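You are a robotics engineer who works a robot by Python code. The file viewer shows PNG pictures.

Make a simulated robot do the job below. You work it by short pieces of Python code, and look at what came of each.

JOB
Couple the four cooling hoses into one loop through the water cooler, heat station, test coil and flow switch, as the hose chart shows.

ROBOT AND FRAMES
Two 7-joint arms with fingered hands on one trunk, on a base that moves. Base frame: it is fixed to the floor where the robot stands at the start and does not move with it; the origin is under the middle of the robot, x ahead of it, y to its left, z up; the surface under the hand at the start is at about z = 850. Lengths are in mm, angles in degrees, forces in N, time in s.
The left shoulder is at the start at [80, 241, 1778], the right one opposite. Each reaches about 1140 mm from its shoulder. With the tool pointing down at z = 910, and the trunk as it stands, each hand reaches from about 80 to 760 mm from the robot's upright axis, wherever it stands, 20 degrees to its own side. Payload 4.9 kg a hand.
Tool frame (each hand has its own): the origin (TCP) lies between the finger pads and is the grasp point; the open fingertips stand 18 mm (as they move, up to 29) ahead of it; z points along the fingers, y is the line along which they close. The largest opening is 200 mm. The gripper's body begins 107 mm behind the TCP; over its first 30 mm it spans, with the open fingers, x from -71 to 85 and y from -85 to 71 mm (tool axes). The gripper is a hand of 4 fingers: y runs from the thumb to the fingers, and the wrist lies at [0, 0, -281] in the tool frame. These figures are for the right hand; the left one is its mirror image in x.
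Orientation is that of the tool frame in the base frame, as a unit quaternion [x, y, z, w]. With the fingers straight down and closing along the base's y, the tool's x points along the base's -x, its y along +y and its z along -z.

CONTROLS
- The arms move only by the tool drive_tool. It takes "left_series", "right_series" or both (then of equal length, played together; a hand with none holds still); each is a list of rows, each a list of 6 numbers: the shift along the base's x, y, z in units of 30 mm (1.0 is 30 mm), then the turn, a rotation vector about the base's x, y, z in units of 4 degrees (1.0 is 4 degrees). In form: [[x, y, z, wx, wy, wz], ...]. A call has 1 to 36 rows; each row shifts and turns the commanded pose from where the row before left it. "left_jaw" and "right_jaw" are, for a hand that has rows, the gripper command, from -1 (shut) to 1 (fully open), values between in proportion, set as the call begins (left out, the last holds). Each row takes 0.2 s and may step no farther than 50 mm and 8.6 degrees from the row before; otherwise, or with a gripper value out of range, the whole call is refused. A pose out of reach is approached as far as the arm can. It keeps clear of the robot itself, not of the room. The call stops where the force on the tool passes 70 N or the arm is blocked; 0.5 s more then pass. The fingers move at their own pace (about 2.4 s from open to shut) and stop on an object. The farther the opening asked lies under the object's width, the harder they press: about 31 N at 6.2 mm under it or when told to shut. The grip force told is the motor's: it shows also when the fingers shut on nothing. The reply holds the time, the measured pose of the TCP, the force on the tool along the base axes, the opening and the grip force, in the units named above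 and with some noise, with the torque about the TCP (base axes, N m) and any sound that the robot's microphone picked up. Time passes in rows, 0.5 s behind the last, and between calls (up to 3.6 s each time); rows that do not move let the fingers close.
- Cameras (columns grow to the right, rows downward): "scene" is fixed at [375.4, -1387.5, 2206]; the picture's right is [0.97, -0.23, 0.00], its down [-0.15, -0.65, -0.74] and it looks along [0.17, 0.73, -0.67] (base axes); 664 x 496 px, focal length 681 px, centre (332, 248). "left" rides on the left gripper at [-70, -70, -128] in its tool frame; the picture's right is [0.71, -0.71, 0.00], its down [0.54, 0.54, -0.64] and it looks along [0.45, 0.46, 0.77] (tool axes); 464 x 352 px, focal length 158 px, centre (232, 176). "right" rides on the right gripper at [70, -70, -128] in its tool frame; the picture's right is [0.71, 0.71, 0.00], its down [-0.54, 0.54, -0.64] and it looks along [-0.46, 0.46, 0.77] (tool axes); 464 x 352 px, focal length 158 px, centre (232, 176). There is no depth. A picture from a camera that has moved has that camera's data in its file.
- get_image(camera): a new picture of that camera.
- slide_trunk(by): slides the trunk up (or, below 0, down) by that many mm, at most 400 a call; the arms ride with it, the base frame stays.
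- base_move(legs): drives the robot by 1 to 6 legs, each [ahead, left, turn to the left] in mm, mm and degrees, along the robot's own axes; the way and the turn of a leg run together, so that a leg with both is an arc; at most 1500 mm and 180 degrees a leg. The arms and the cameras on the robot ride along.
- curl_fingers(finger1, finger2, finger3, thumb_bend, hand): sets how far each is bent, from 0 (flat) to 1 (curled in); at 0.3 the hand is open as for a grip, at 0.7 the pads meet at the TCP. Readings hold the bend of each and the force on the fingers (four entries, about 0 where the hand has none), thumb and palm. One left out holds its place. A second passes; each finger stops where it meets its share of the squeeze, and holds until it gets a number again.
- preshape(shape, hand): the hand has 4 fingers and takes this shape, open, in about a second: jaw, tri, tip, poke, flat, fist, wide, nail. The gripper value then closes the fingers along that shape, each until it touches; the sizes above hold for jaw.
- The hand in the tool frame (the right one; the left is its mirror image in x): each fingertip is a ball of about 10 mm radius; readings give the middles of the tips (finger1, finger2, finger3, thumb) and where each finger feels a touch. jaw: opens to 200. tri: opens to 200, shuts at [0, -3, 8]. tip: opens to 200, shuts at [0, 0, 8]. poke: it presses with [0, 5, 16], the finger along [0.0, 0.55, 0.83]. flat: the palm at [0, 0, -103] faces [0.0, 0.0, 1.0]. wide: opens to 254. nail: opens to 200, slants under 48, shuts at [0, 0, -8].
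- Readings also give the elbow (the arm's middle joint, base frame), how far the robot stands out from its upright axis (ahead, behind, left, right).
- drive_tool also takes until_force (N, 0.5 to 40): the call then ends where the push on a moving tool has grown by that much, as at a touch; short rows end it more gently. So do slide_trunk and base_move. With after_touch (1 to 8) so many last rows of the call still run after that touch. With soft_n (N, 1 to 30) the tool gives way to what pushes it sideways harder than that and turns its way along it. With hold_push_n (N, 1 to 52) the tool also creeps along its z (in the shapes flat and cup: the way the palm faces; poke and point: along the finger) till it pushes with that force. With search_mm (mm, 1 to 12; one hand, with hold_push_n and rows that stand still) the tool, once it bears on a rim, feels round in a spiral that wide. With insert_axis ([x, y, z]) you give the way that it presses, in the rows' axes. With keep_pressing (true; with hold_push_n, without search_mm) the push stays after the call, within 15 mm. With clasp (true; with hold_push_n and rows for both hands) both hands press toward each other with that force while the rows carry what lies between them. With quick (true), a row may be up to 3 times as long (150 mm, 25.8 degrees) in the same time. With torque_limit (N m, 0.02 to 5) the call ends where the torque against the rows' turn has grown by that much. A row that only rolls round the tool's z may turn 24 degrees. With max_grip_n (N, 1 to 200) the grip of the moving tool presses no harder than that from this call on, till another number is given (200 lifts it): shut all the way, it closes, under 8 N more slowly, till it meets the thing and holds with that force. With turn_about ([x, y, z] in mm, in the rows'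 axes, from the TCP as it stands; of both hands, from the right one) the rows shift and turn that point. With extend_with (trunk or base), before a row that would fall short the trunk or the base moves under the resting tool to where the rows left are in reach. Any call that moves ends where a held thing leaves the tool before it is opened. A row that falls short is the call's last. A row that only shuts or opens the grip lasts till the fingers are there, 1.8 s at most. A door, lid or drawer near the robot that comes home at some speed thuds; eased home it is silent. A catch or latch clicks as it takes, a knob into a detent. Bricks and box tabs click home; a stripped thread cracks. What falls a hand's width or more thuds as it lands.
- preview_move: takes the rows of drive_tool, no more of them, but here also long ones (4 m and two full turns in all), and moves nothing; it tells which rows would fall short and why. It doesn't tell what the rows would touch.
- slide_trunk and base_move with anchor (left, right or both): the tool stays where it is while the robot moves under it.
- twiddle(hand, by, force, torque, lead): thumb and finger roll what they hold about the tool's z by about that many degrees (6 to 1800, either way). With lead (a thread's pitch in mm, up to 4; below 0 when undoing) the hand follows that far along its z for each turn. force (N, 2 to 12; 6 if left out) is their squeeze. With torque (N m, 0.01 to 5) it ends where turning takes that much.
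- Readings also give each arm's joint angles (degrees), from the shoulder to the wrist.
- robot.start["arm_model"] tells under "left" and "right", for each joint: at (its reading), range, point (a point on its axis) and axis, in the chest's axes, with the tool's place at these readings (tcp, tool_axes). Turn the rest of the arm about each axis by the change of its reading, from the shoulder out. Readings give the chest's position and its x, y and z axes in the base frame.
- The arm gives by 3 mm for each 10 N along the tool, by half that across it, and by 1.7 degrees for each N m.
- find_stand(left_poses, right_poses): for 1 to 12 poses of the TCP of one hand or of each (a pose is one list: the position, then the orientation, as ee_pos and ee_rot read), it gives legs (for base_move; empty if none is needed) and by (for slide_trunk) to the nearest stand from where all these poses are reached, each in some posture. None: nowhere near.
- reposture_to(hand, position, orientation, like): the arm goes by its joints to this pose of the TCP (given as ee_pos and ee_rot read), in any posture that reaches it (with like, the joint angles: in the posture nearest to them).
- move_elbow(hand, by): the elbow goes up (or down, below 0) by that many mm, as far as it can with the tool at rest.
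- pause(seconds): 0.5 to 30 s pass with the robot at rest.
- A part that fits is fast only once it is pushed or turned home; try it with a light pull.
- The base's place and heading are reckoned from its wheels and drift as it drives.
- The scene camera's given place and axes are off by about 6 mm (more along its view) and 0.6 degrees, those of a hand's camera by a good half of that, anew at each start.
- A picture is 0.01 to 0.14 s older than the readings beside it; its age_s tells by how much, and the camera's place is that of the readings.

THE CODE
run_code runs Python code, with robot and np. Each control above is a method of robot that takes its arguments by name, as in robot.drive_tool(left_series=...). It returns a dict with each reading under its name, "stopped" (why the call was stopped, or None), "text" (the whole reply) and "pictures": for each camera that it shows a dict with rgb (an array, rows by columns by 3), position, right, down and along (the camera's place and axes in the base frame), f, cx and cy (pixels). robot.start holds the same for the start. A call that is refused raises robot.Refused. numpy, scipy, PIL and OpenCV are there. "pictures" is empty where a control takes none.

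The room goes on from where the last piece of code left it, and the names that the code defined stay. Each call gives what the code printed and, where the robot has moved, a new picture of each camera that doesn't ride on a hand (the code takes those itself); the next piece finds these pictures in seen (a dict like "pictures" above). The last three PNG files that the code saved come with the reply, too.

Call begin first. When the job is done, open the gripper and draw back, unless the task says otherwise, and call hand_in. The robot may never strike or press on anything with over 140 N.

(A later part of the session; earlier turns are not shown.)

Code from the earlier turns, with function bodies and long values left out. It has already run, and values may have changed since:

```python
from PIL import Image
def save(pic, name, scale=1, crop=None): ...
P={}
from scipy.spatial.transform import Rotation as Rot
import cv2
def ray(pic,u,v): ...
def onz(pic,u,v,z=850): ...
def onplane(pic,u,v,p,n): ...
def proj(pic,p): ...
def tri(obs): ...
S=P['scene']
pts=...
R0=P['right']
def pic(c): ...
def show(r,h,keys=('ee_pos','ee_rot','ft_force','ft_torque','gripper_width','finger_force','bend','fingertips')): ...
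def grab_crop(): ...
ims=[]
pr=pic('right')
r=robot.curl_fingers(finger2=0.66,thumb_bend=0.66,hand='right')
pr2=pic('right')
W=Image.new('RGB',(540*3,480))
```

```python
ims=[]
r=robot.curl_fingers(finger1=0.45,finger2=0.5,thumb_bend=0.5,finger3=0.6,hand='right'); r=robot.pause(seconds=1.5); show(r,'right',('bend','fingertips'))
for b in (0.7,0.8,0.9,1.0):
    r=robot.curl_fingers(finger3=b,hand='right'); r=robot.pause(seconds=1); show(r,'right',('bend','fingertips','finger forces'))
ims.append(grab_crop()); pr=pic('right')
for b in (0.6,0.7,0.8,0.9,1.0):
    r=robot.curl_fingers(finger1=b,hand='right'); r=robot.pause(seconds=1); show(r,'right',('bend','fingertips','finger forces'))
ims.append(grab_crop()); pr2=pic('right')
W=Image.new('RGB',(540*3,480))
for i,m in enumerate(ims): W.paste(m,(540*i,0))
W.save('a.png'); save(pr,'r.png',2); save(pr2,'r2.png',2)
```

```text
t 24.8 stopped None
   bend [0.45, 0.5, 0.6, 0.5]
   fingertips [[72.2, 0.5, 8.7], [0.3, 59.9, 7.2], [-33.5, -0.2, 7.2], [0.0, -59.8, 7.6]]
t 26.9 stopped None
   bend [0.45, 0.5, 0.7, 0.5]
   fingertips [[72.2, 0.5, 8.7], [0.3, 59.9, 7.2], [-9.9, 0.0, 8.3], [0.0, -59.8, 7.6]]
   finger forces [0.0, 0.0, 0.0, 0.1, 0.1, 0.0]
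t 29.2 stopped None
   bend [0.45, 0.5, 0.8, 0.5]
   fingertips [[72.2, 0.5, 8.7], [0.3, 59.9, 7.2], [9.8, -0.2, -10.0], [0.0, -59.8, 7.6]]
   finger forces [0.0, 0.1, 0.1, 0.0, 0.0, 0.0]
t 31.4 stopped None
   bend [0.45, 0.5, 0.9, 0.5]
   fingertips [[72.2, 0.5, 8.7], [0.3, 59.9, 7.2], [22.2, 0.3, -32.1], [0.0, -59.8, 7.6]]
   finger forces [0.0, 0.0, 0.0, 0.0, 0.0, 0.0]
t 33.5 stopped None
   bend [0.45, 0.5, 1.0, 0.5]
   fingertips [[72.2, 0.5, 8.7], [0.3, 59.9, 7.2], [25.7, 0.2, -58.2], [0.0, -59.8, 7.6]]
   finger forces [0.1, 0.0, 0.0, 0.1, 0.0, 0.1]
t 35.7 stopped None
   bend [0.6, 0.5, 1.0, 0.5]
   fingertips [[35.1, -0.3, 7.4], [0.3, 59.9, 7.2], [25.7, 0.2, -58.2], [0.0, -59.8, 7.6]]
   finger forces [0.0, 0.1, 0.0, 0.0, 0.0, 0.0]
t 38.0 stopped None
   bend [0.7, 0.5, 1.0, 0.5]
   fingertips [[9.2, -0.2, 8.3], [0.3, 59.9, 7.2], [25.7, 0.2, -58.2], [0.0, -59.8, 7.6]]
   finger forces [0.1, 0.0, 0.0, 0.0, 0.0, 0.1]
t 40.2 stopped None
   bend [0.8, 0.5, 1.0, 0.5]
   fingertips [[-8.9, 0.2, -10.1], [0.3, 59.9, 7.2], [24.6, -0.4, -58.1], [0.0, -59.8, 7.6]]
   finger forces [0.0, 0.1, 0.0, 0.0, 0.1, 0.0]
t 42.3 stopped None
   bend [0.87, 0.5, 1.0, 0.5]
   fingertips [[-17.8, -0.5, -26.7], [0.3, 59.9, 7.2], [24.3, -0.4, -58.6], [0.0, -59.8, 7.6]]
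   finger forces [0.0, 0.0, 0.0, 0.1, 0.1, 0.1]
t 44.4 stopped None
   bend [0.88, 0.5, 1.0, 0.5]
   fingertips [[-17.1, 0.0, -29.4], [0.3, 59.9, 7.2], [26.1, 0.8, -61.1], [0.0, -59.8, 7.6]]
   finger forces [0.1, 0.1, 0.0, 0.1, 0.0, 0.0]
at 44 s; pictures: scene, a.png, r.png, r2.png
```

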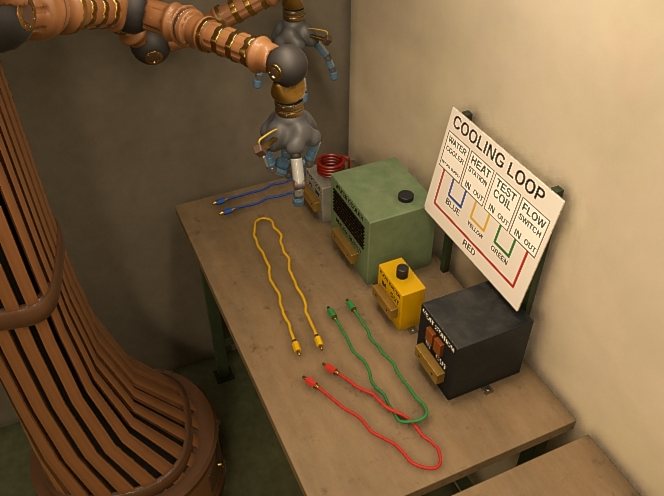

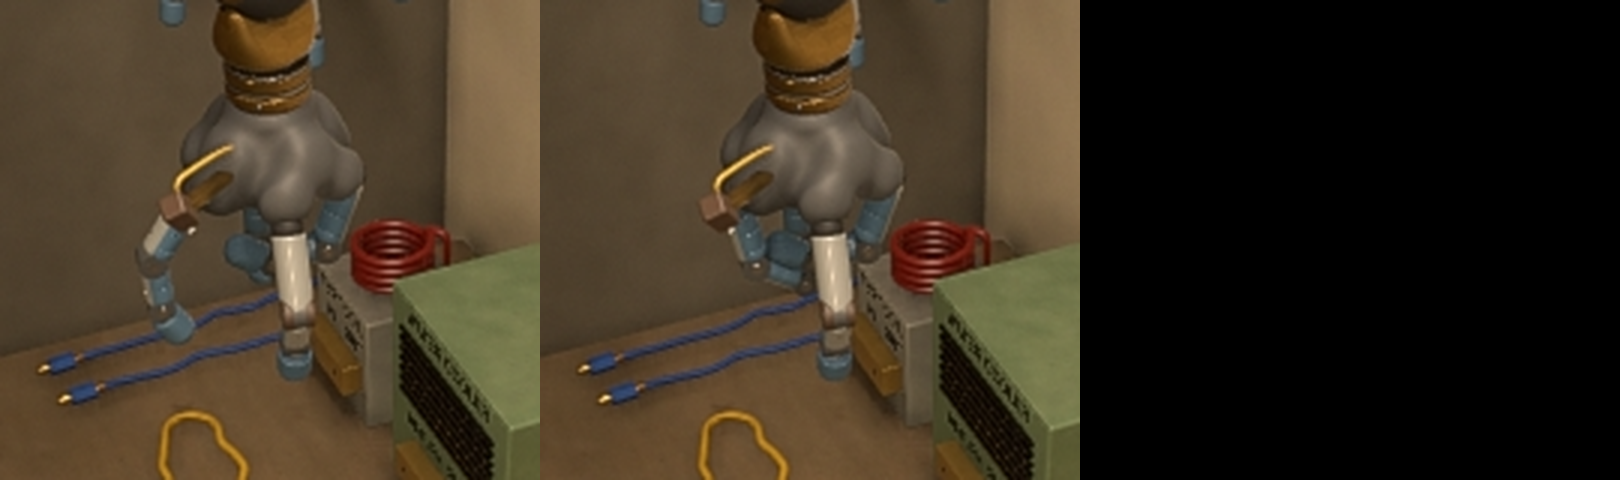

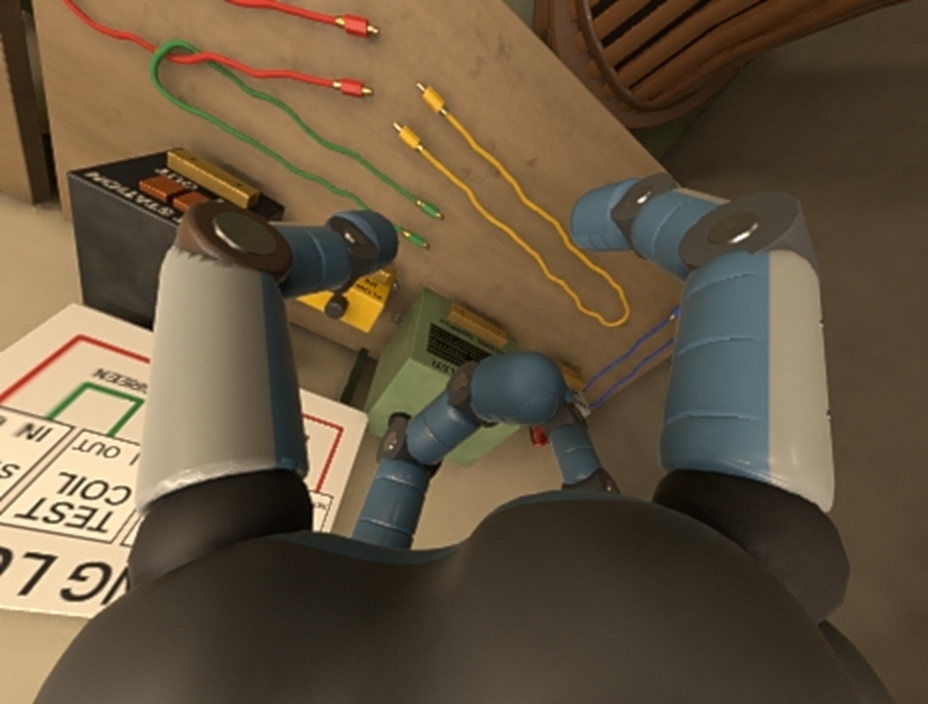

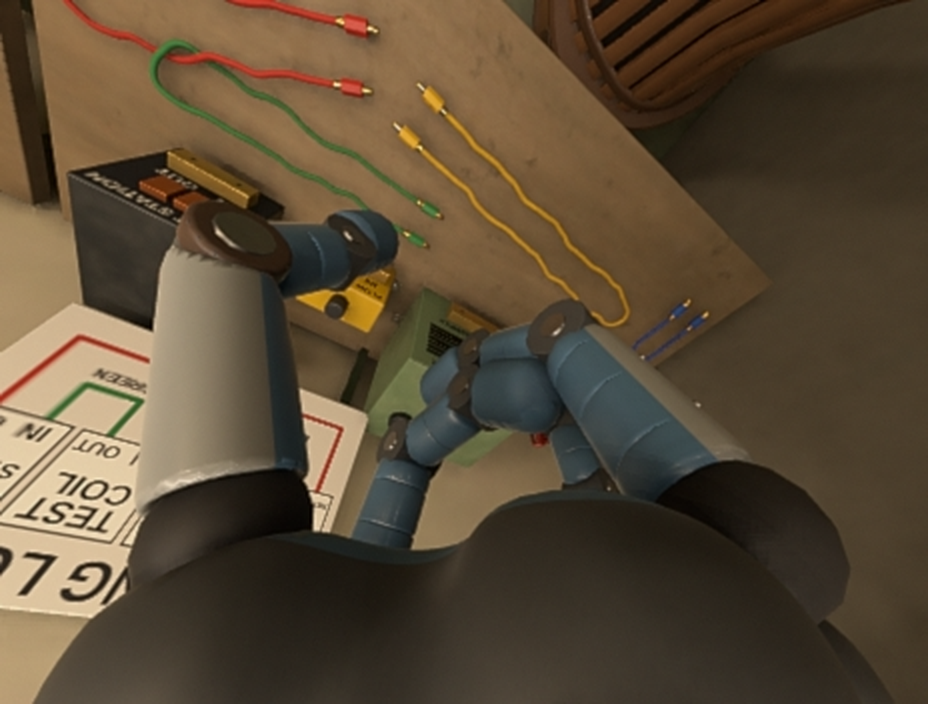

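```python
last={}
def upd(r):
    global last
    last=r; return r
def state():
    return upd(robot.get_image(camera='scene'))
def pose(h,r=None):
    r=r or state()
    return np.array(r[h+'_ee_pos'],float), Rot.from_quat(r[h+'_ee_rot'])
def ori(yaw,tilt,flip=False,roll=0):
    ps,th=np.radians(yaw),np.radians(tilt)
    z=np.array([np.sin(th)*np.cos(ps),np.sin(th)*np.sin(ps),-np.cos(th)])
    y=np.array([-np.sin(ps),np.cos(ps),0.])
    if flip: y=-y
    R=Rot.from_matrix(np.c_[np.cross(y,z),y,z])
    if roll: R=Rot.from_rotvec(np.radians(roll)*np.array([np.cos(ps),np.sin(ps),0]))*R
    return R
def rows_between(p0,R0,p1,R1,step=30,astep=6,nmin=1):
    d=np.array(p1,float)-p0; w=np.degrees((R1*R0.inv()).as_rotvec())
    n=max(nmin,int(np.ceil(np.linalg.norm(d)/step)),int(np.ceil(np.linalg.norm(w)/astep)))
    return [list(map(float,np.r_[d/n/30,w/n/4]))]*n
def drive(h,rows,**kw):
    r=None
    for i in range(0,len(rows),36):
        r=upd(robot.drive_tool(**{h+'_series':rows[i:i+36]},**kw))
        if r['stopped']: print('STOPPED',r['stopped']); break
    return r
def goto(h,p,R=None,step=30,astep=6,fine=False,**kw):
    p0,R0=pose(h); R=R0 if R is None else R
    r=drive(h,rows_between(p0,R0,p,R,step,astep),**kw)
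    if fine and not r['stopped']:
        p0,R0=pose(h)
        if np.linalg.norm(p0-p)>0.7 or np.degrees((R*R0.inv()).magnitude())>0.4:
            r=drive(h,rows_between(p0,R0,p,R,step,astep),**kw)
    p0,R0=pose(h,r)
    e=np.linalg.norm(p0-p); ea=np.degrees((R*R0.inv()).magnitude())
    if e>3 or ea>1.5: print('  goto err',p0-p,round(ea,1), [l for l in r['text'].split('\n') if not l.startswith(('left_','right_','chest','t:','stands','robot x','trunk tr'))])
    return r
def prev(h,wps,step=40,astep=8):
    p0,R0=pose(h); rows=[]
    for p,R in wps:
        rows+=rows_between(p0,R0,p,R,step=200,astep=30); p0,R0=np.array(p,float),R
    r=robot.preview_move(**{h+'_series':rows}); return r['text']
r=state(); print(r['text'])
print(prev('right',[([640,-300,1000],ori(11,30)),([760,-420,915],ori(11,30))]))
for p,h in [([800,-460,915],'right'),([660,290,915],'right'),([660,290,915],'left')]:
    print(h,p,robot.find_stand(**{h+'_poses':[list(p)+list(ori(11,30,h=='left').as_quat())]})['text'])
```

```text
taken
Traceback (most recent call last):
  File "code6", line 46, in <module>
    print(prev('right',[([640,-300,1000],ori(11,30)),([760,-420,915],ori(11,30))]))
          ~~~~^^^^^^^^^^^^^^^^^^^^^^^^^^^^^^^^^^^^^^^^^^^^^^^^^^^^^^^^^^^^^^^^^^^^
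  File "code6", line 41, in prev
    p0,R0=pose(h); rows=[]
          ~~~~^^^
  File "code6", line 10, in pose
    return np.array(r[h+'_ee_pos'],float), Rot.from_quat(r[h+'_ee_rot'])
                    ~^^^^^^^^^^^^^
KeyError: 'right_ee_pos'
at 44 s; pictures: none, as the robot has not moved
```

```python
def state():
    return upd(robot.pause(seconds=0.5))
def pose(h,r=None):
    r=r or last
    return np.array(r[h+'_ee_pos'],float), Rot.from_quat(r[h+'_ee_rot'])
def curl(h,**kw): return upd(robot.curl_fingers(hand=h,**kw))
def wait(s): return upd(robot.pause(seconds=s))
r=state()
print(prev('right',[([640,-300,1000],ori(11,30)),([760,-420,915],ori(11,30))]))
for p,h in [([800,-460,915],'right'),([660,290,915],'right'),([660,290,915],'left')]:
    print(h,p,robot.find_stand(**{h+'_poses':[list(map(float,list(p)+list(ori(11,30,h=='left').as_quat())))]})['text'])
```

```text
every row is in reach
right fingertips at the last pose, as now bent (base frame): [[761.0, -420.0, 948.0], [754.0, -360.0, 907.0], [709.0, -430.0, 954.0], [776.0, -478.0, 907.0]]
right [800, -460, 915] legs: []
by: -400.0
right [660, 290, 915] legs: [[0.0, 75.0, 0.0]]
by: -300.0
left [660, 290, 915] legs: []
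by: -100.0
at 45 s; pictures: scene
```

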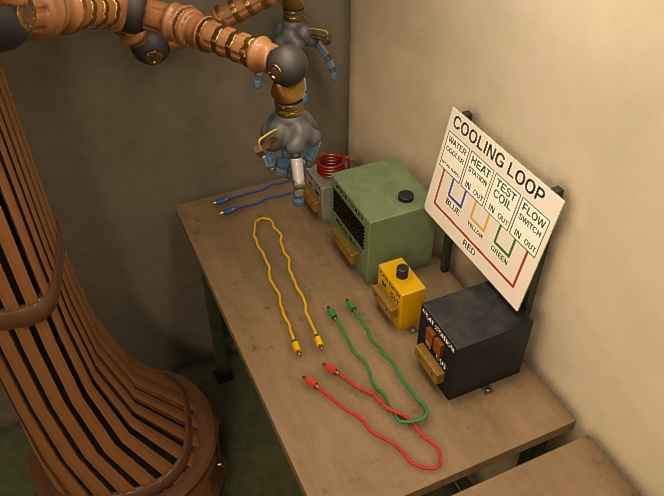

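```python
from scipy.optimize import least_squares
AM=robot.start['arm_model']
def fk(h,q,chest=None,CA=None,allpts=False):
    m=AM[h]; chest=np.array(last['chest position']) if chest is None else np.array(chest,float)
    CA=np.array(last['chest axes']).T if CA is None else CA
    R=np.eye(3);t=np.zeros(3);pts=[]
    for i in range(7):
        a=np.array(m['axis'][i]);a/=np.linalg.norm(a);p=np.array(m['point'][i])
        pts.append(R@p+t)
        Ri=Rot.from_rotvec(a*np.radians(q[i]-m['at'][i])).as_matrix()
        t=t+R@(p-Ri@p);R=R@Ri
    tcp=R@np.array(m['tcp'])+t; T=R@np.array(m['tool_axes']).T
    if allpts: return [CA@p+chest for p in pts]
    return CA@tcp+chest, Rot.from_matrix(CA@T)
for h in ('left','right'):
    p,R=fk(h,last[h+'_joint angles']); print(p,R.as_quat(),last[h+'_ee_pos'],last[h+'_ee_rot'], fk(h,last[h+'_joint angles'],allpts=True)[3],last[h+'_elbow'])
def ik(h,p,R,chest,q0=None,n=12,seed=0):
    rg=np.array(AM[h]['range']); mid=rg.mean(1); hw=(rg[:,1]-rg[:,0])/2
    rs=np.random.RandomState(seed); out=[]
    def f(q):
        a,b=fk(h,q,chest,np.eye(3)); return np.r_[(a-p),(b*R.inv()).as_rotvec()*300,3*((q-mid)/hw)**3]
    for i in range(n if q0 is None else 1):
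        s=mid+hw*rs.uniform(-.7,.7,7) if q0 is None else np.clip(q0,rg[:,0]+1,rg[:,1]-1)
        o=least_squares(f,s,bounds=(rg[:,0],rg[:,1]),max_nfev=60)
        e=np.linalg.norm(o.fun[:6]); out.append((round(e,1),round(float(np.min(hw-abs(o.x-mid))),0),np.round(o.x),np.round(fk(h,o.x,chest,np.eye(3),True)[3]),o.cost))
    out.sort(key=lambda x:x[4]); return out
for cz in (1778,1600,1450):
  for h,p in [('right',[800,-460,915]),('right',[720,-20,915]),('right',[550,-270,860]),('left',[660,290,915])]:
    o=ik(h,np.array(p,float),ori(11,30,h=='left'),[8,4,cz],n=5)
    print(cz,h,p,o[0][:4])
```

```text
[ 672.28  393.81 1281.99] [-0.  1.  0.  0.] [677.7, 396.4, 1277.8] [0.0, 1.0, -0.001, -0.001] [ 283.86  413.27 1416.8 ] [281.9, 414.5, 1417.7]
[ 562.26 -151.48 1311.97] [-0.  1. -0.  0.] [566.2, -148.5, 1309.9] [-0.001, 1.0, 0.0, -0.001] [ 265.09  137.42 1621.46] [264.1, 139.2, 1618.6]
1778 right [800, -460, 915] (np.float64(19.4), 9.0, array([  29.,   42.,  -57.,   11., -100.,   24.,   36.]), array([ 375., -364., 1461.]))
1778 right [720, -20, 915] (np.float64(0.0), 46.0, array([  2.,  21., -41.,  48.,  -1., -37., -60.]), array([ 271., -219., 1372.]))
1778 right [550, -270, 860] (np.float64(0.0), 57.0, array([ -33.,   -9.,   33.,   70.,   17.,  -34., -112.]), array([  66., -277., 1331.]))
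1778 left [660, 290, 915] (np.float64(0.0), 65.0, array([ 27.,   3., -26.,  67.,  -6., -41., -76.]), array([ 147.,  254., 1335.]))
1600 right [800, -460, 915] (np.float64(0.0), 50.0, array([  57.,   35.,  -64.,   65.,   39.,  -54., -107.]), array([ 258., -447., 1242.]))
1600 right [720, -20, 915] (np.float64(0.0), 50.0, array([ 14.,  13., -44.,  84.,  -1., -65., -70.]), array([ 218., -244., 1172.]))
1600 right [550, -270, 860] (np.float64(0.0), 44.0, array([ -25.,  -17.,   25.,  103.,   13.,  -58., -102.]), array([   2., -297., 1161.]))
1600 left [660, 290, 915] (np.float64(0.0), 48.0, array([-22.,  -2.,  23.,  98.,  -4., -67., -80.]), array([ 108.,  250., 1153.]))
1450 right [800, -460, 915] (np.float64(0.0), 38.0, array([  54.,   32.,  -47.,   84.,   32.,  -77., -106.]), array([ 258., -432., 1084.]))
1450 right [720, -20, 915] (np.float64(0.0), 30.0, array([ 19.,  19., -49., 101.,   3., -85., -68.]), array([ 251., -264., 1035.]))
1450 right [550, -270, 860] (np.float64(0.0), 24.0, array([ -23.,  -16.,   26.,  123.,   13.,  -79., -101.]), array([   8., -291., 1010.]))
1450 left [660, 290, 915] (np.float64(0.0), 27.0, array([-13.,   2.,  16., 115.,  -4., -88., -83.]), array([ 137.,  241., 1005.]))
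at 45 s; pictures: none, as the robot has not moved
```

```python
def repost(h,p,R,like=None):
    kw=dict(hand=h,position=[float(x) for x in p],orientation=[float(x) for x in R.as_quat()])
    if like is not None: kw['like']=[float(x) for x in like]
    r=upd(robot.reposture_to(**kw)); print(r['stopped'],r[h+'_ee_pos'],r[h+'_joint angles'],r[h+'_elbow']); return r
ch=last['chest position']
pR=np.array([600,-300,1260.]); o=ik('right',pR,ori(11,30),ch,q0=[20,30,-40,90,10,-70,-80]); print(o)
pL=np.array([520,430,1260.]); oL=ik('left',pL,ori(11,30,True),ch,q0=[-20,30,40,90,-10,-70,-90]); print(oL)
repost('right',pR,ori(11,30),o[0][2])
repost('left',pL,ori(11,30,True),oL[0][2])
r=upd(robot.slide_trunk(by=-120)); print(r['text'])
```

```text
[(np.float64(0.0), 23.0, array([ -44.,   -6.,   53.,  124.,   14.,  -91., -105.]), array([  88., -281., 1331.]), np.float64(1.857208014131243))]
[(np.float64(0.0), 17.0, array([-47., -25.,  59., 130.,  18., -85., -79.]), array([  -9.,  391., 1365.]), np.float64(1.893871545228542))]
None [600.0, -299.7, 1260.4] [-41.7, -6.5, 51.2, 124.7, 14.3, -91.3, -104.8] [83.3, -280.9, 1331.6]
None [522.5, 428.9, 1259.6] [-45.9, -24.4, 59.0, 130.2, 17.9, -85.3, -80.4] [-9.8, 384.8, 1363.2]
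t: 59.0
left_ee_pos: [522.3, 430.0, 1240.5]
left_ee_rot: [0.961, 0.092, 0.259, -0.024]
left_ft_force: [0.0, -0.4, -0.5]
left_ft_torque: [0.0, -0.04, 0.02]
left_gripper_width: 199.6
left_finger_force: 0.0
left_shape: jaw
left_bend: [0.3, 0.3, 0.3, 0.3]
left_finger forces: [0.1, 0.0, 0.0, 0.0, 0.0, 0.1]
left_fingertips: [[-110.1, 0.1, 8.6], [-0.7, 110.5, 8.3], [110.5, -0.4, 8.4], [0.9, -110.0, 8.2]]
left_joint angles: [-42.8, -22.4, 57.3, 129.9, 17.0, -85.8, -82.8]
left_elbow: [-4.6, 365.2, 1339.4]
right_ee_pos: [599.9, -300.3, 1241.7]
right_ee_rot: [-0.091, 0.962, 0.025, 0.258]
right_ft_force: [0.0, 0.1, -0.6]
right_ft_torque: [0.0, -0.02, 0.0]
right_gripper_width: 57.9
right_finger_force: 0.1
right_shape: fingers
right_bend: [0.88, 0.5, 1.0, 0.5]
right_finger forces: [0.0, 0.0, 0.1, 0.0, 0.0, 0.1]
right_fingertips: [[-17.1, 0.0, -29.4], [0.3, 59.9, 7.2], [26.1, 0.8, -61.1], [0.0, -59.8, 7.6]]
right_joint angles: [-41.1, -6.2, 50.7, 124.2, 14.3, -91.1, -105.2]
right_elbow: [84.8, -280.6, 1312.8]
the left forearm leant on something, up to 27 N
trunk travel left (down, up): [-780.0, 60.0]
robot x, y, heading: [-0.1, -1.3, 0.2]
stands out: [635.0, 300.0, 551.0, 419.0]
chest position: [4.6, 0.8, 1761.6]
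chest axes: [[1.0, 0.0, -0.0022], [0.0, 1.0, 0.0], [0.0022, 0.0, 1.0]]
stops so far: 1
stopped: the arm was blocked (no touch is felt); the commanded pose is now the measured one
at 59 s; pictures: scene
```

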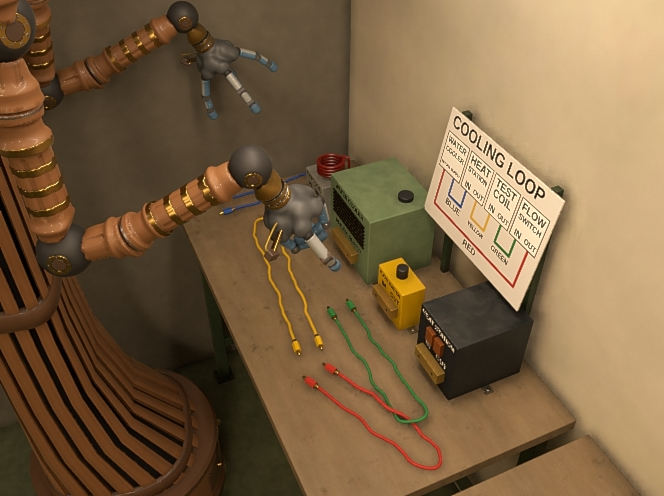

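```python
S2=seen['scene']
n=np.array([np.cos(np.radians(11)),np.sin(np.radians(11)),0])
for v in (20,100,140):
    u=876/2.5 if v<50 else 873/2.5
    print('corner',onplane(S,u,v,[1150,-631,850],n))
# floor/wall line in the scene picture
for uv in [(440,915),(530,890),(20,1060)]:
    print('floor',onz(S,uv[0]/2.5,uv[1]/2.5,0))
L0=P['left']
for uv in [(720,417),(370,205),(343,180),(380,0),(1160,40)]: print('table',onz(L0,uv[0]/2.5,uv[1]/2.5,850))
pl=pic('left'); save(pl,'l.png',2)
g=np.clip((S2['rgb']/255.)**0.6*255,0,255).astype(np.uint8)
Image.fromarray(g).crop((0,0,360,496)).resize((900,1240),Image.LANCZOS).save('s.png')
print(fk('left',last['left_joint angles'],allpts=True))
```

```text
corner [ 905.94  624.58 1308.38]
corner [ 906.38  622.33 1026.12]
corner [907.56 616.22 868.66]
floor [155.27 455.47   0.  ]
floor [303.   474.08   0.  ]
floor [-477.83  321.82    0.  ]
table [281.34 447.21 850.  ]
table [866.55 573.78 850.  ]
table [901.15 571.9  850.  ]
table [938.55 406.06 850.  ]
table [ 376.96 -117.06  850.  ]
[array([  77.14,  237.7 , 1872.74]), array([  77.32,  237.98, 1762.44]), array([  40.07,  272.96, 1638.29]), array([  -8.08,  366.08, 1340.48]), array([ 126.71,  387.84, 1363.51]), array([ 378.89,  400.87, 1486.12]), array([ 413.65,  407.49, 1425.72])]
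at 59 s; pictures: l.png, s.png
```

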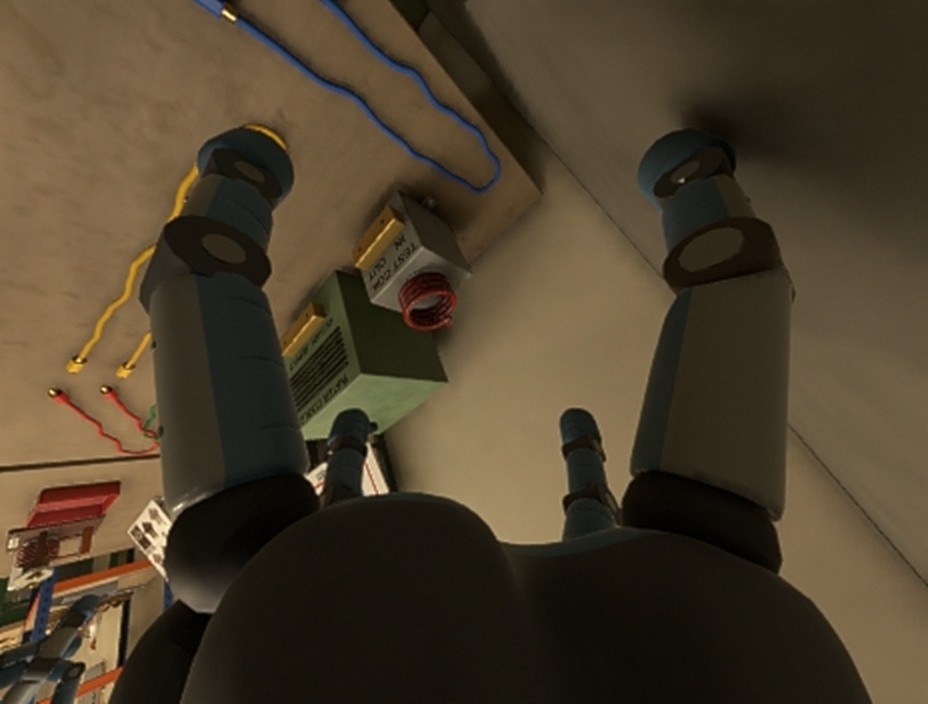

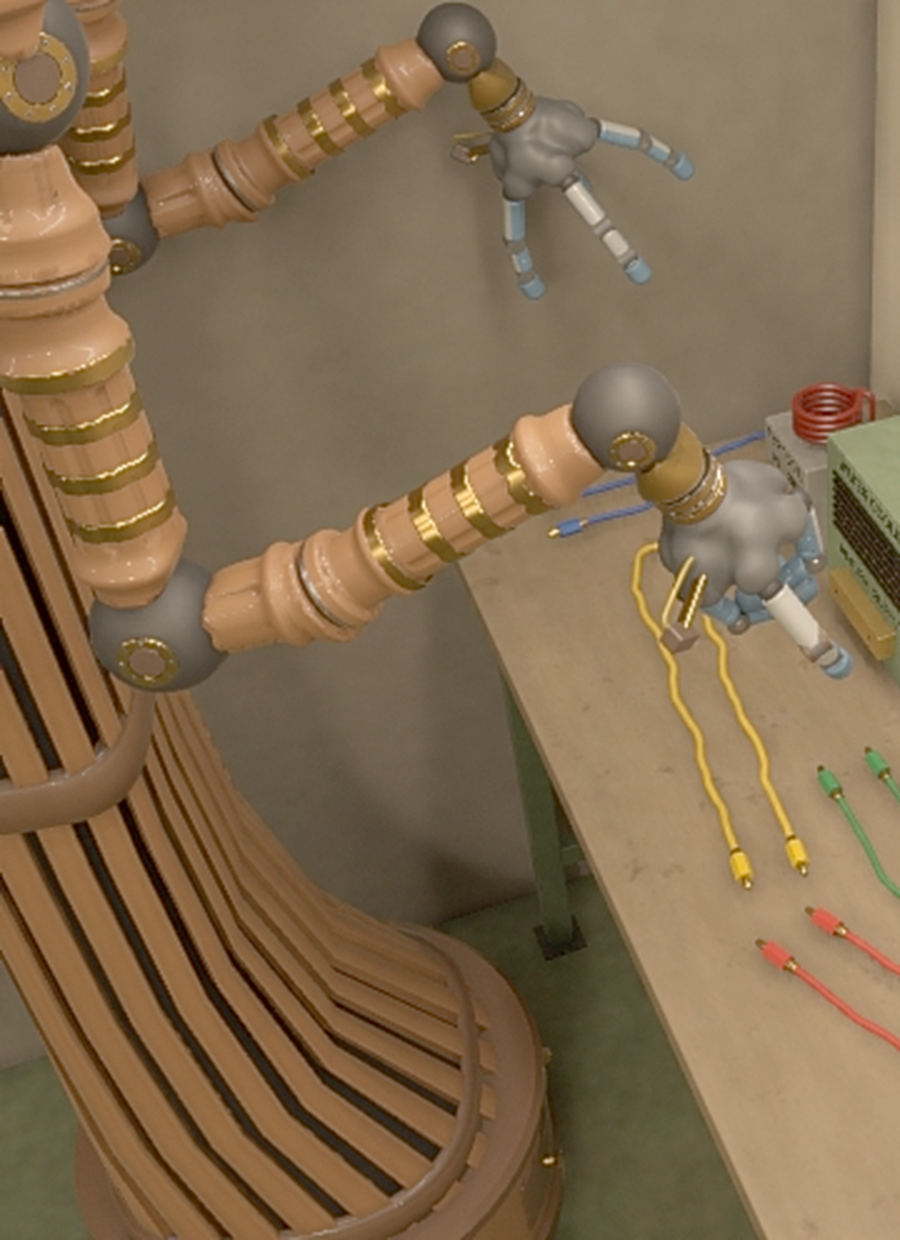

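```python
def extra(r): return [l for l in r['text'].split('\n') if not l.startswith(('left_','right_','chest','t:','stands','robot x','trunk tr'))]
def wall_gap(p): return (420+0.21*p[0]-p[1])*0.978
pL,RL=pose('left')
for i in range(3):
    r=drive('left',[[10/30,-15/30,0,0,0,0]]*3); print(r['left_ee_pos'],r['left_elbow'],r['left_joint angles'],round(wall_gap(r['left_elbow'])),extra(r))
```

```text
[549.9, 384.1, 1241.5] [27.3, 344.9, 1328.7] [-46.1, -17.7, 55.2, 129.0, 11.0, -87.9, -80.3] 79 ["left joints allow a turn about the tool's z of: [150.0, -260.0]", 'stops so far: 1']
[581.6, 338.0, 1241.6] [60.5, 316.4, 1318.6] [-49.2, -12.1, 53.7, 127.0, 5.0, -89.7, -79.0] 114 ["left joints allow a turn about the tool's z of: [150.0, -260.0]", 'stops so far: 1']
[612.0, 293.1, 1240.7] [94.8, 279.3, 1313.7] [-51.5, -6.1, 52.1, 123.9, -1.0, -90.5, -78.5] 157 ["left joints allow a turn about the tool's z of: [150.0, -250.0]", 'stops so far: 1']
at 63 s; pictures: scene
```

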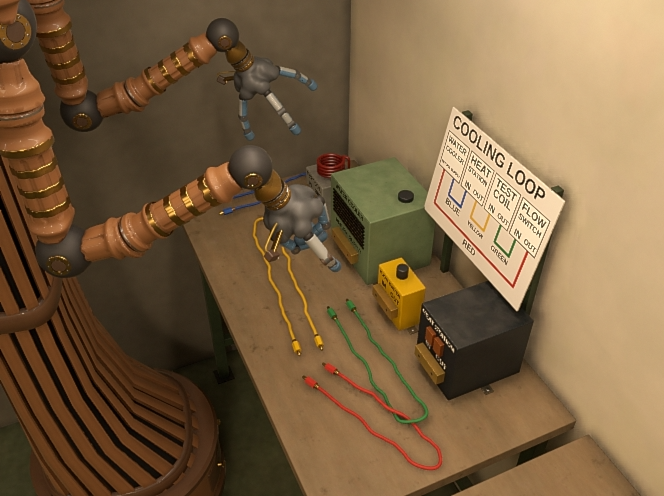

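```python
curl('left',finger1=0.6,finger3=0.45,finger2=0.5,thumb_bend=0.5); wait(1)
curl('left',finger1=1.0); wait(1.5)
curl('left',finger3=0.86); r=wait(1.5); show(r,'left',('bend','fingertips'))
r=upd(robot.slide_trunk(by=-110)); print(r['stopped'],r['chest position'],r['left_ee_pos'],r['left_elbow'],r['right_ee_pos'],extra(r))
V={}
def snap(name,h):
    p=pic(h); p['tcp']=np.array(last[h+'_ee_pos']) if h!='scene' else None; p['rot']=Rot.from_quat(last[h+'_ee_rot']) if h!='scene' else None; p['h']=h
    V[name]=p; return p
r=goto('right',[700,-430,1010],ori(11,35)); wait(0.5); print(r['right_joint angles'],r['right_elbow'])
save(snap('h1','right'),'r.png',2.5); save(snap('l1','left'),'l.png',2.5)
```

```text
t 70.6 stopped None
   bend [1.0, 0.5, 0.84, 0.5]
   fingertips [[25.1, -0.7, -58.5], [-0.2, 60.1, 9.0], [-14.9, -0.7, -19.6], [0.2, -59.8, 8.5]]
None [4.6, -0.2, 1652.3] [611.6, 294.3, 1131.1] [94.3, 280.2, 1207.6] [599.7, -302.1, 1132.3] ['stops so far: 1']
[-25.8, 11.8, 60.1, 92.8, 15.2, -74.2, -137.8] [196.9, -225.5, 1218.1]
at 76 s; pictures: scene, r.png, l.png
```

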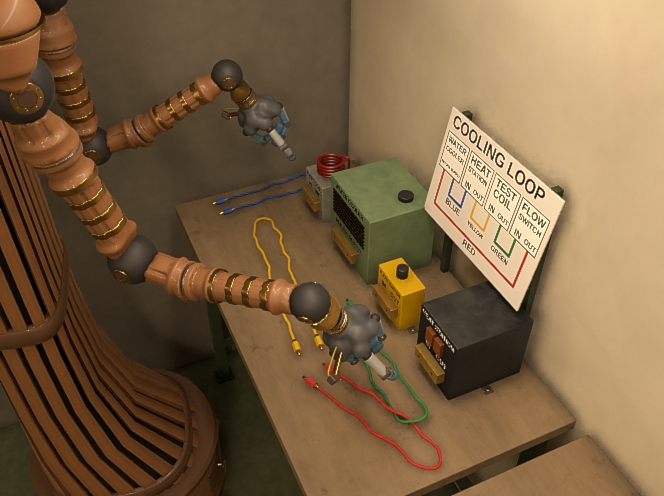

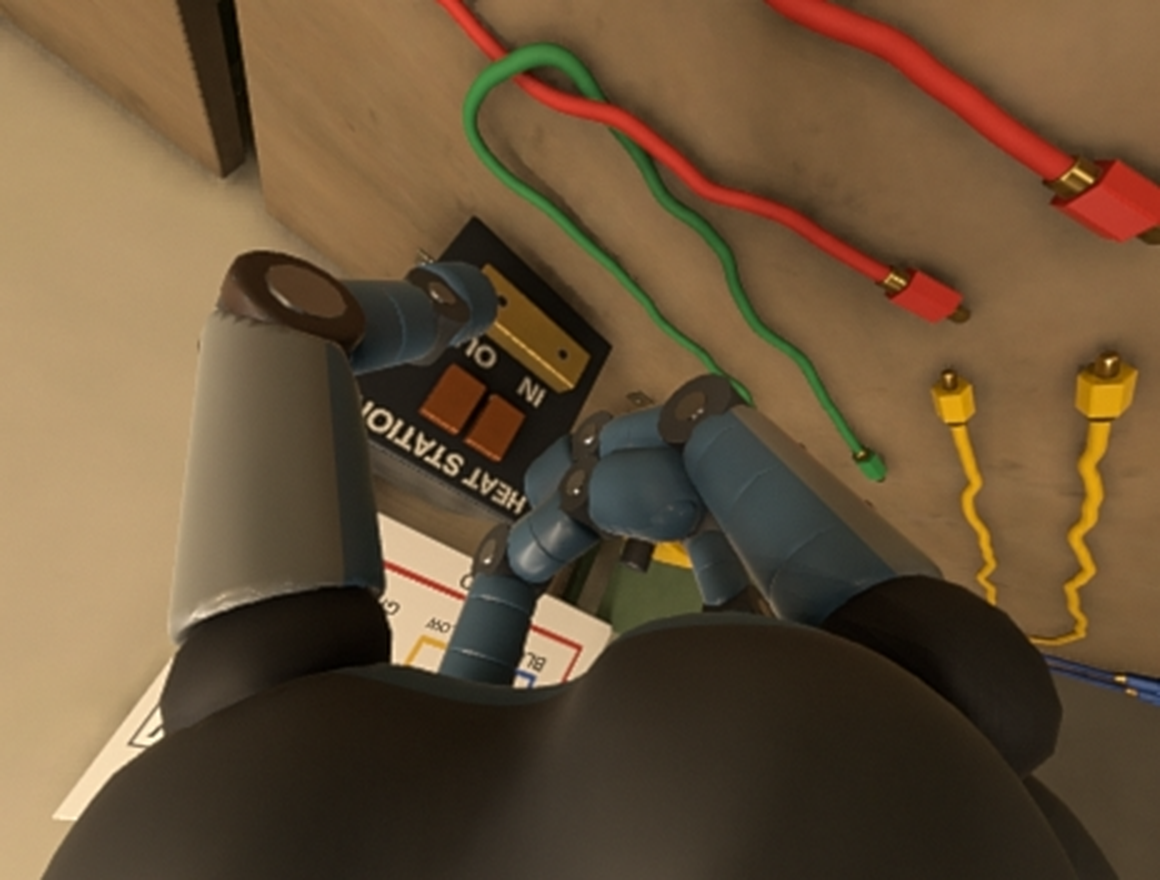

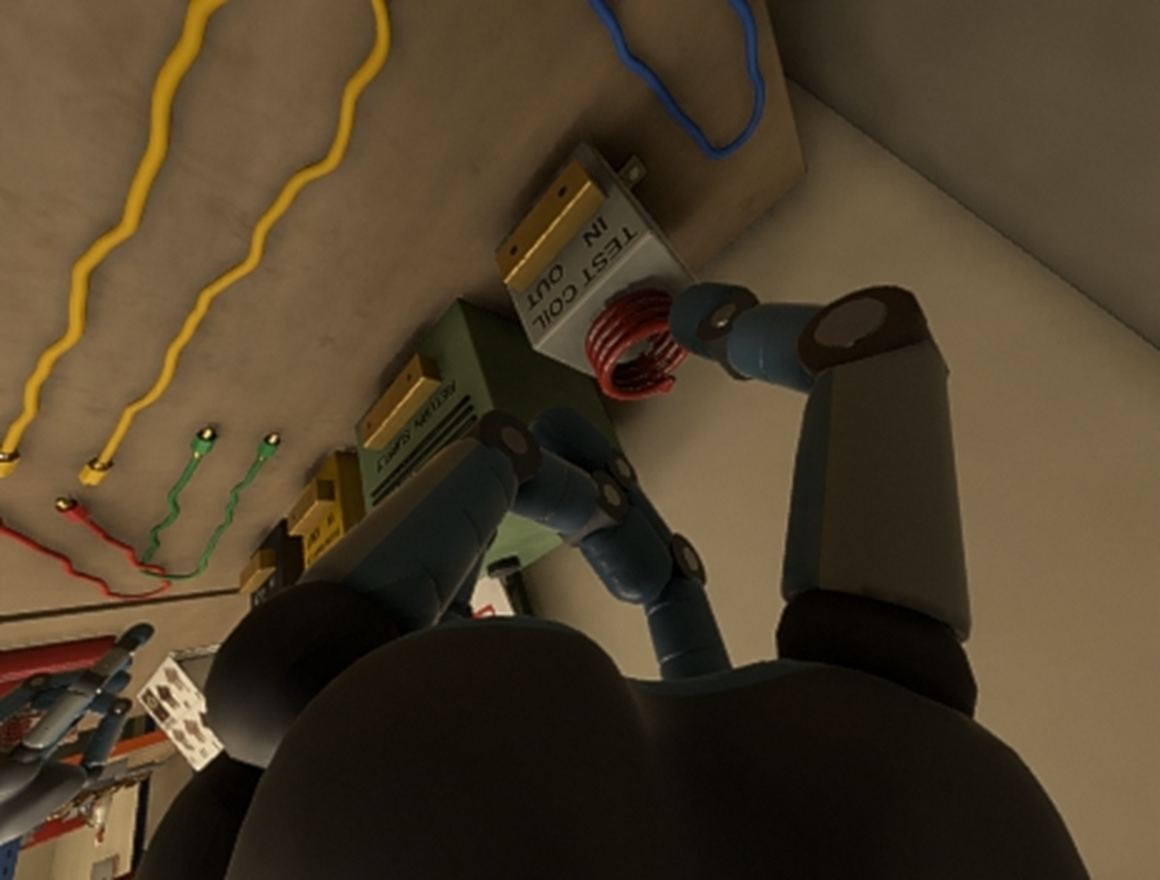

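```python
def upright(p,target,fov=50,size=(700,560),up=(0,0,1)):
    """virtual pinhole view at the same place looking at target; returns pic dict"""
    o=np.array(p['position'],float); a=np.array(target,float)-o; a/=np.linalg.norm(a)
    rt=np.cross(a,up); rt/=np.linalg.norm(rt); dn=np.cross(a,rt)
    f=size[0]/2/np.tan(np.radians(fov/2))
    uu,vv=np.meshgrid(np.arange(size[0])+.5,np.arange(size[1])+.5)
    d=a+rt*((uu-size[0]/2)/f)[...,None]+dn*((vv-size[1]/2)/f)[...,None]
    z=d@np.array(p['along']); z=np.where(z>1e-3,z,np.nan)
    mu=p['cx']+p['f']*(d@np.array(p['right']))/z-.5; mv=p['cy']+p['f']*(d@np.array(p['down']))/z-.5
    im=cv2.remap(np.asarray(p['rgb']).astype(np.uint8),np.nan_to_num(mu,nan=-9).astype(np.float32),np.nan_to_num(mv,nan=-9).astype(np.float32),cv2.INTER_CUBIC)
    return dict(rgb=im,position=o,right=rt,down=dn,along=a,f=f,cx=size[0]/2,cy=size[1]/2)
def sheet(ims,name,cols=2,gamma=1.0):
    ims=[np.asarray(i['rgb'] if isinstance(i,dict) else i) for i in ims]
    h=max(i.shape[0] for i in ims); w=max(i.shape[1] for i in ims); rows=(len(ims)+cols-1)//cols
    W=np.zeros((rows*h,cols*w,3),np.uint8)
    for k,i in enumerate(ims): W[k//cols*h:k//cols*h+i.shape[0],k%cols*w:k%cols*w+i.shape[1]]=i
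    if gamma!=1: W=np.clip((W/255.)**gamma*255,0,255).astype(np.uint8)
    Image.fromarray(W).save(name)
curl('right',finger2=0.4,thumb_bend=0.4)
H=np.array([835,-420,900.])
out=[]
for i,(p,yaw,t) in enumerate([([740,-470,960],11,35),([740,-380,960],-5,35),([720,-400,930],11,45),([750,-420,990],11,20)]):
    r=goto('right',p,ori(yaw,t)); wait(0.5); print(r['right_joint angles'],r['right_elbow'])
    out.append(upright(snap(f'h{i+2}','right'),H,60))
sheet(out,'a.png')
```

```text
[-14.4, 21.8, 60.0, 76.8, 11.5, -68.6, -150.6] [266.4, -229.1, 1241.6]
[-37.3, 13.5, 63.1, 85.5, 1.7, -59.0, -114.2] [202.1, -194.9, 1222.0]
[-29.4, 8.1, 61.3, 80.5, 29.0, -53.5, -145.6] [171.0, -232.5, 1213.7]
[-16.8, 27.9, 55.2, 77.2, -7.7, -80.5, -138.5] [311.5, -207.4, 1265.9]
at 84 s; pictures: scene, a.png
```

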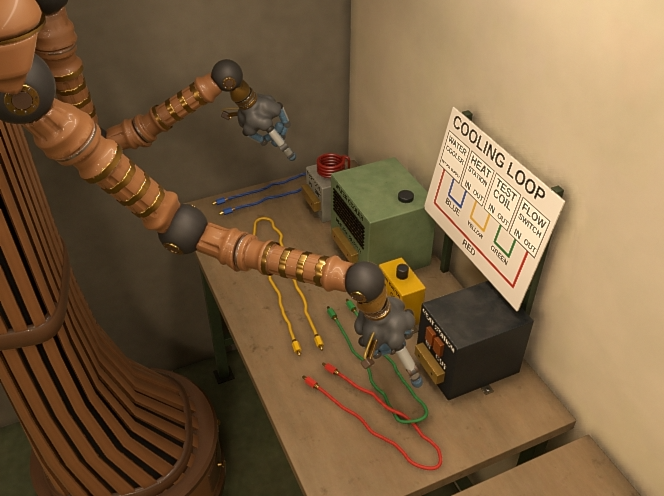

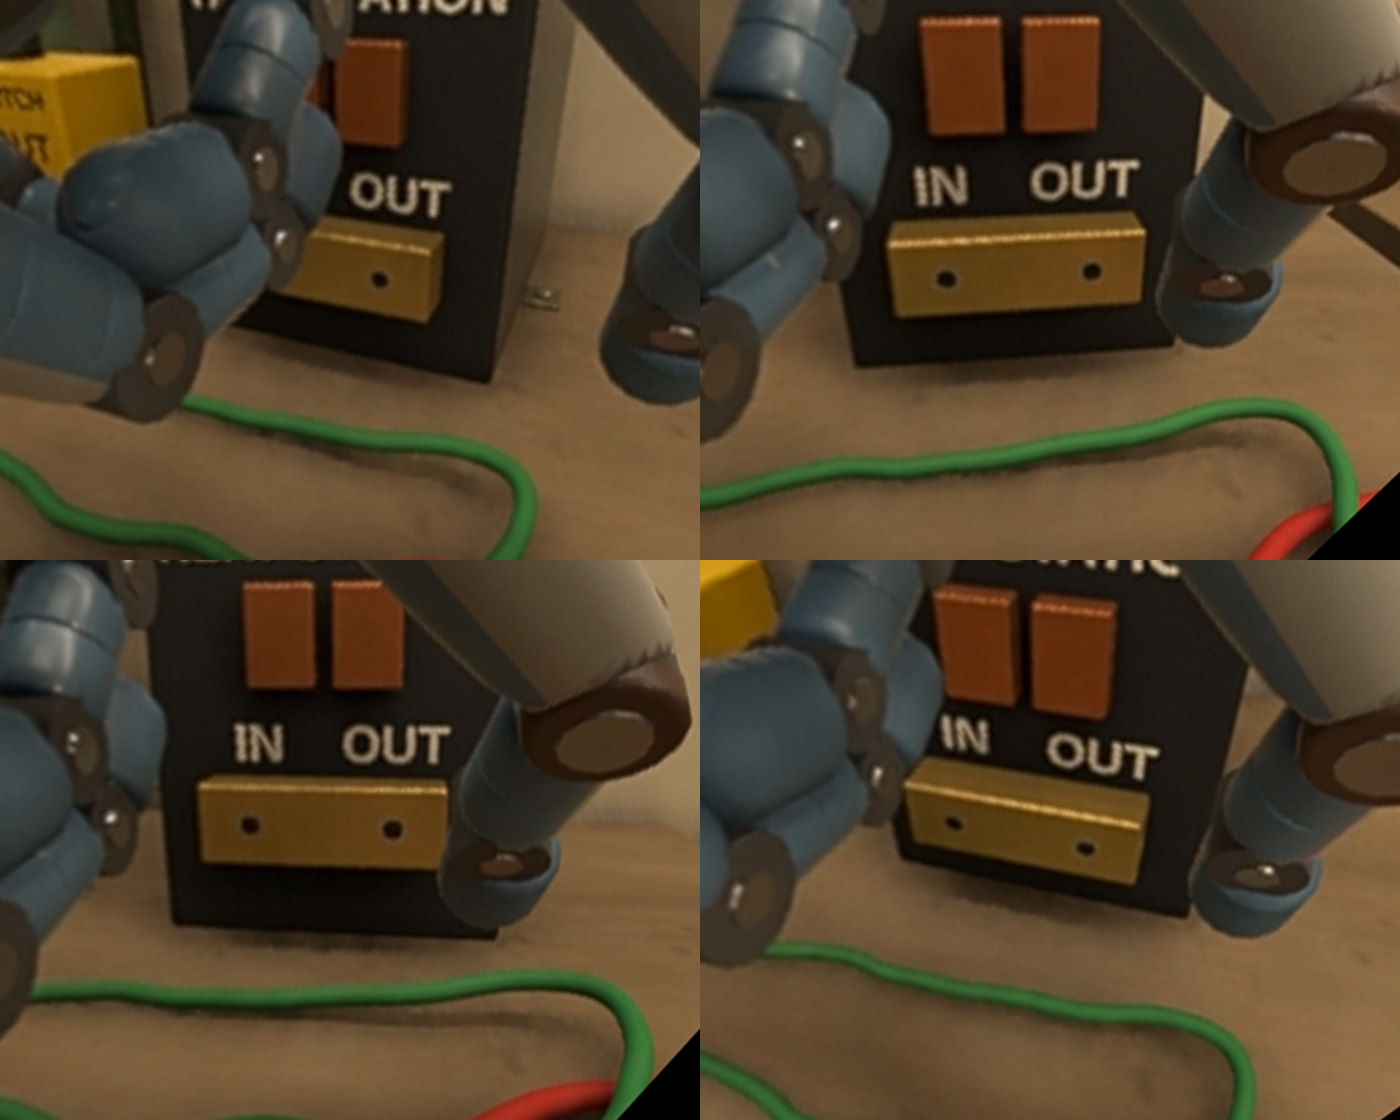

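```python
def back(vp,p,u,v):
    o,d=ray(vp,u,v); return proj(p,o+d*200)
def blob(p,u,v,rad=4.5,it=3):
    """centroid of dark spot near (u,v) (continuous px coords)"""
    g=np.asarray(p['rgb']).astype(np.float32)[...,:2].mean(2)
    for _ in range(it):
        s=np.arange(-rad,rad+.01,.25); du,dv=np.meshgrid(s,s)
        im=cv2.remap(g,(u+du-.5).astype(np.float32),(v+dv-.5).astype(np.float32),cv2.INTER_LINEAR)
        m=du**2+dv**2<=rad**2
        bg=np.median(im[m&(du**2+dv**2>(rad*.75)**2)]); lo=im[m].min()
        w=np.clip(bg-im-(bg-lo)*.35,0,None)*m
        if w.sum()==0: return u,v,0
        u+=(w*du).sum()/w.sum(); v+=(w*dv).sum()/w.sum()
    return float(u),float(v),float((bg-lo)/bg)
OBS={}
def addobs(pt,view,u,v): OBS.setdefault(pt,{})[view]=(u,v)
for pt,lst in {'heatIN':[(1,246,279),(2,250,264),(3,253,262)],'heatOUT':[(0,379,279),(1,392,272),(2,393,269),(3,386,288)]}.items():
    for k,u,v in lst:
        nm=f'h{k+2}'; a=back(out[k],V[nm],u,v); b=blob(V[nm],*a); addobs(pt,nm,*b[:2])
addobs('heatIN','h1',*blob(V['h1'],563/2.5,354/2.5,3.5)[:2])
PT={}
for pt in OBS:
    PT[pt],res=tri([(V[n],*uv) for n,uv in OBS[pt].items()]); print(pt,PT[pt],res)
d=PT['heatIN']-PT['heatOUT']; print(np.linalg.norm(d),np.degrees(np.arctan2(-d[0],d[1])))
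F=np.array([785,-225,905.]); C=np.array([740,25,905.])
out=[]
for i,(p,yaw,t) in enumerate([([700,-230,975],20,25),([690,-190,935],11,45),([690,-140,960],-10,35),([650,30,975],20,25),([640,70,935],11,45),([640,110,960],-10,35)]):
    r=goto('right',p,ori(yaw,t)); wait(0.5); print(r['right_joint angles'],r['right_elbow'])
    out.append(upright(snap(f'f{i}','right'),F if i<3 else C,60,(560,450)))
    if i==2:
        goto('left',[560,300,1180])
sheet(out,'a.png',3)
```

```text
heatIN [ 818.67 -379.7   907.08] [array([-0.4, -0.4]), array([0.6, 0.3]), array([-0.1,  0.3]), array([-0.2, -0.1])]
heatOUT [ 830.82 -439.03  906.91] [array([-0.1, -0.1]), array([-0.5, -0.5]), array([0.5, 0.3]), array([0. , 0.4])]
60.55710612391618 11.573162889638558
[-43.3, 10.1, 54.1, 91.7, 5.3, -76.0, -122.6] [176.5, -193.2, 1215.2]
[-53.1, -7.4, 45.1, 91.2, 8.4, -41.0, -94.6] [86.2, -283.7, 1202.3]
[-53.0, 1.3, 37.9, 92.6, -17.0, -61.7, -61.2] [125.9, -222.6, 1204.8]
[-58.3, 8.6, 36.2, 91.2, -5.9, -73.2, -88.0] [153.3, -168.5, 1214.8]
[-66.3, 0.4, 29.8, 85.6, -24.9, -46.4, -53.9] [114.3, -212.1, 1204.3]
[-66.7, 13.8, 29.7, 79.0, -33.9, -68.2, -37.0] [155.7, -118.4, 1223.2]
at 97 s; pictures: scene, a.png
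```

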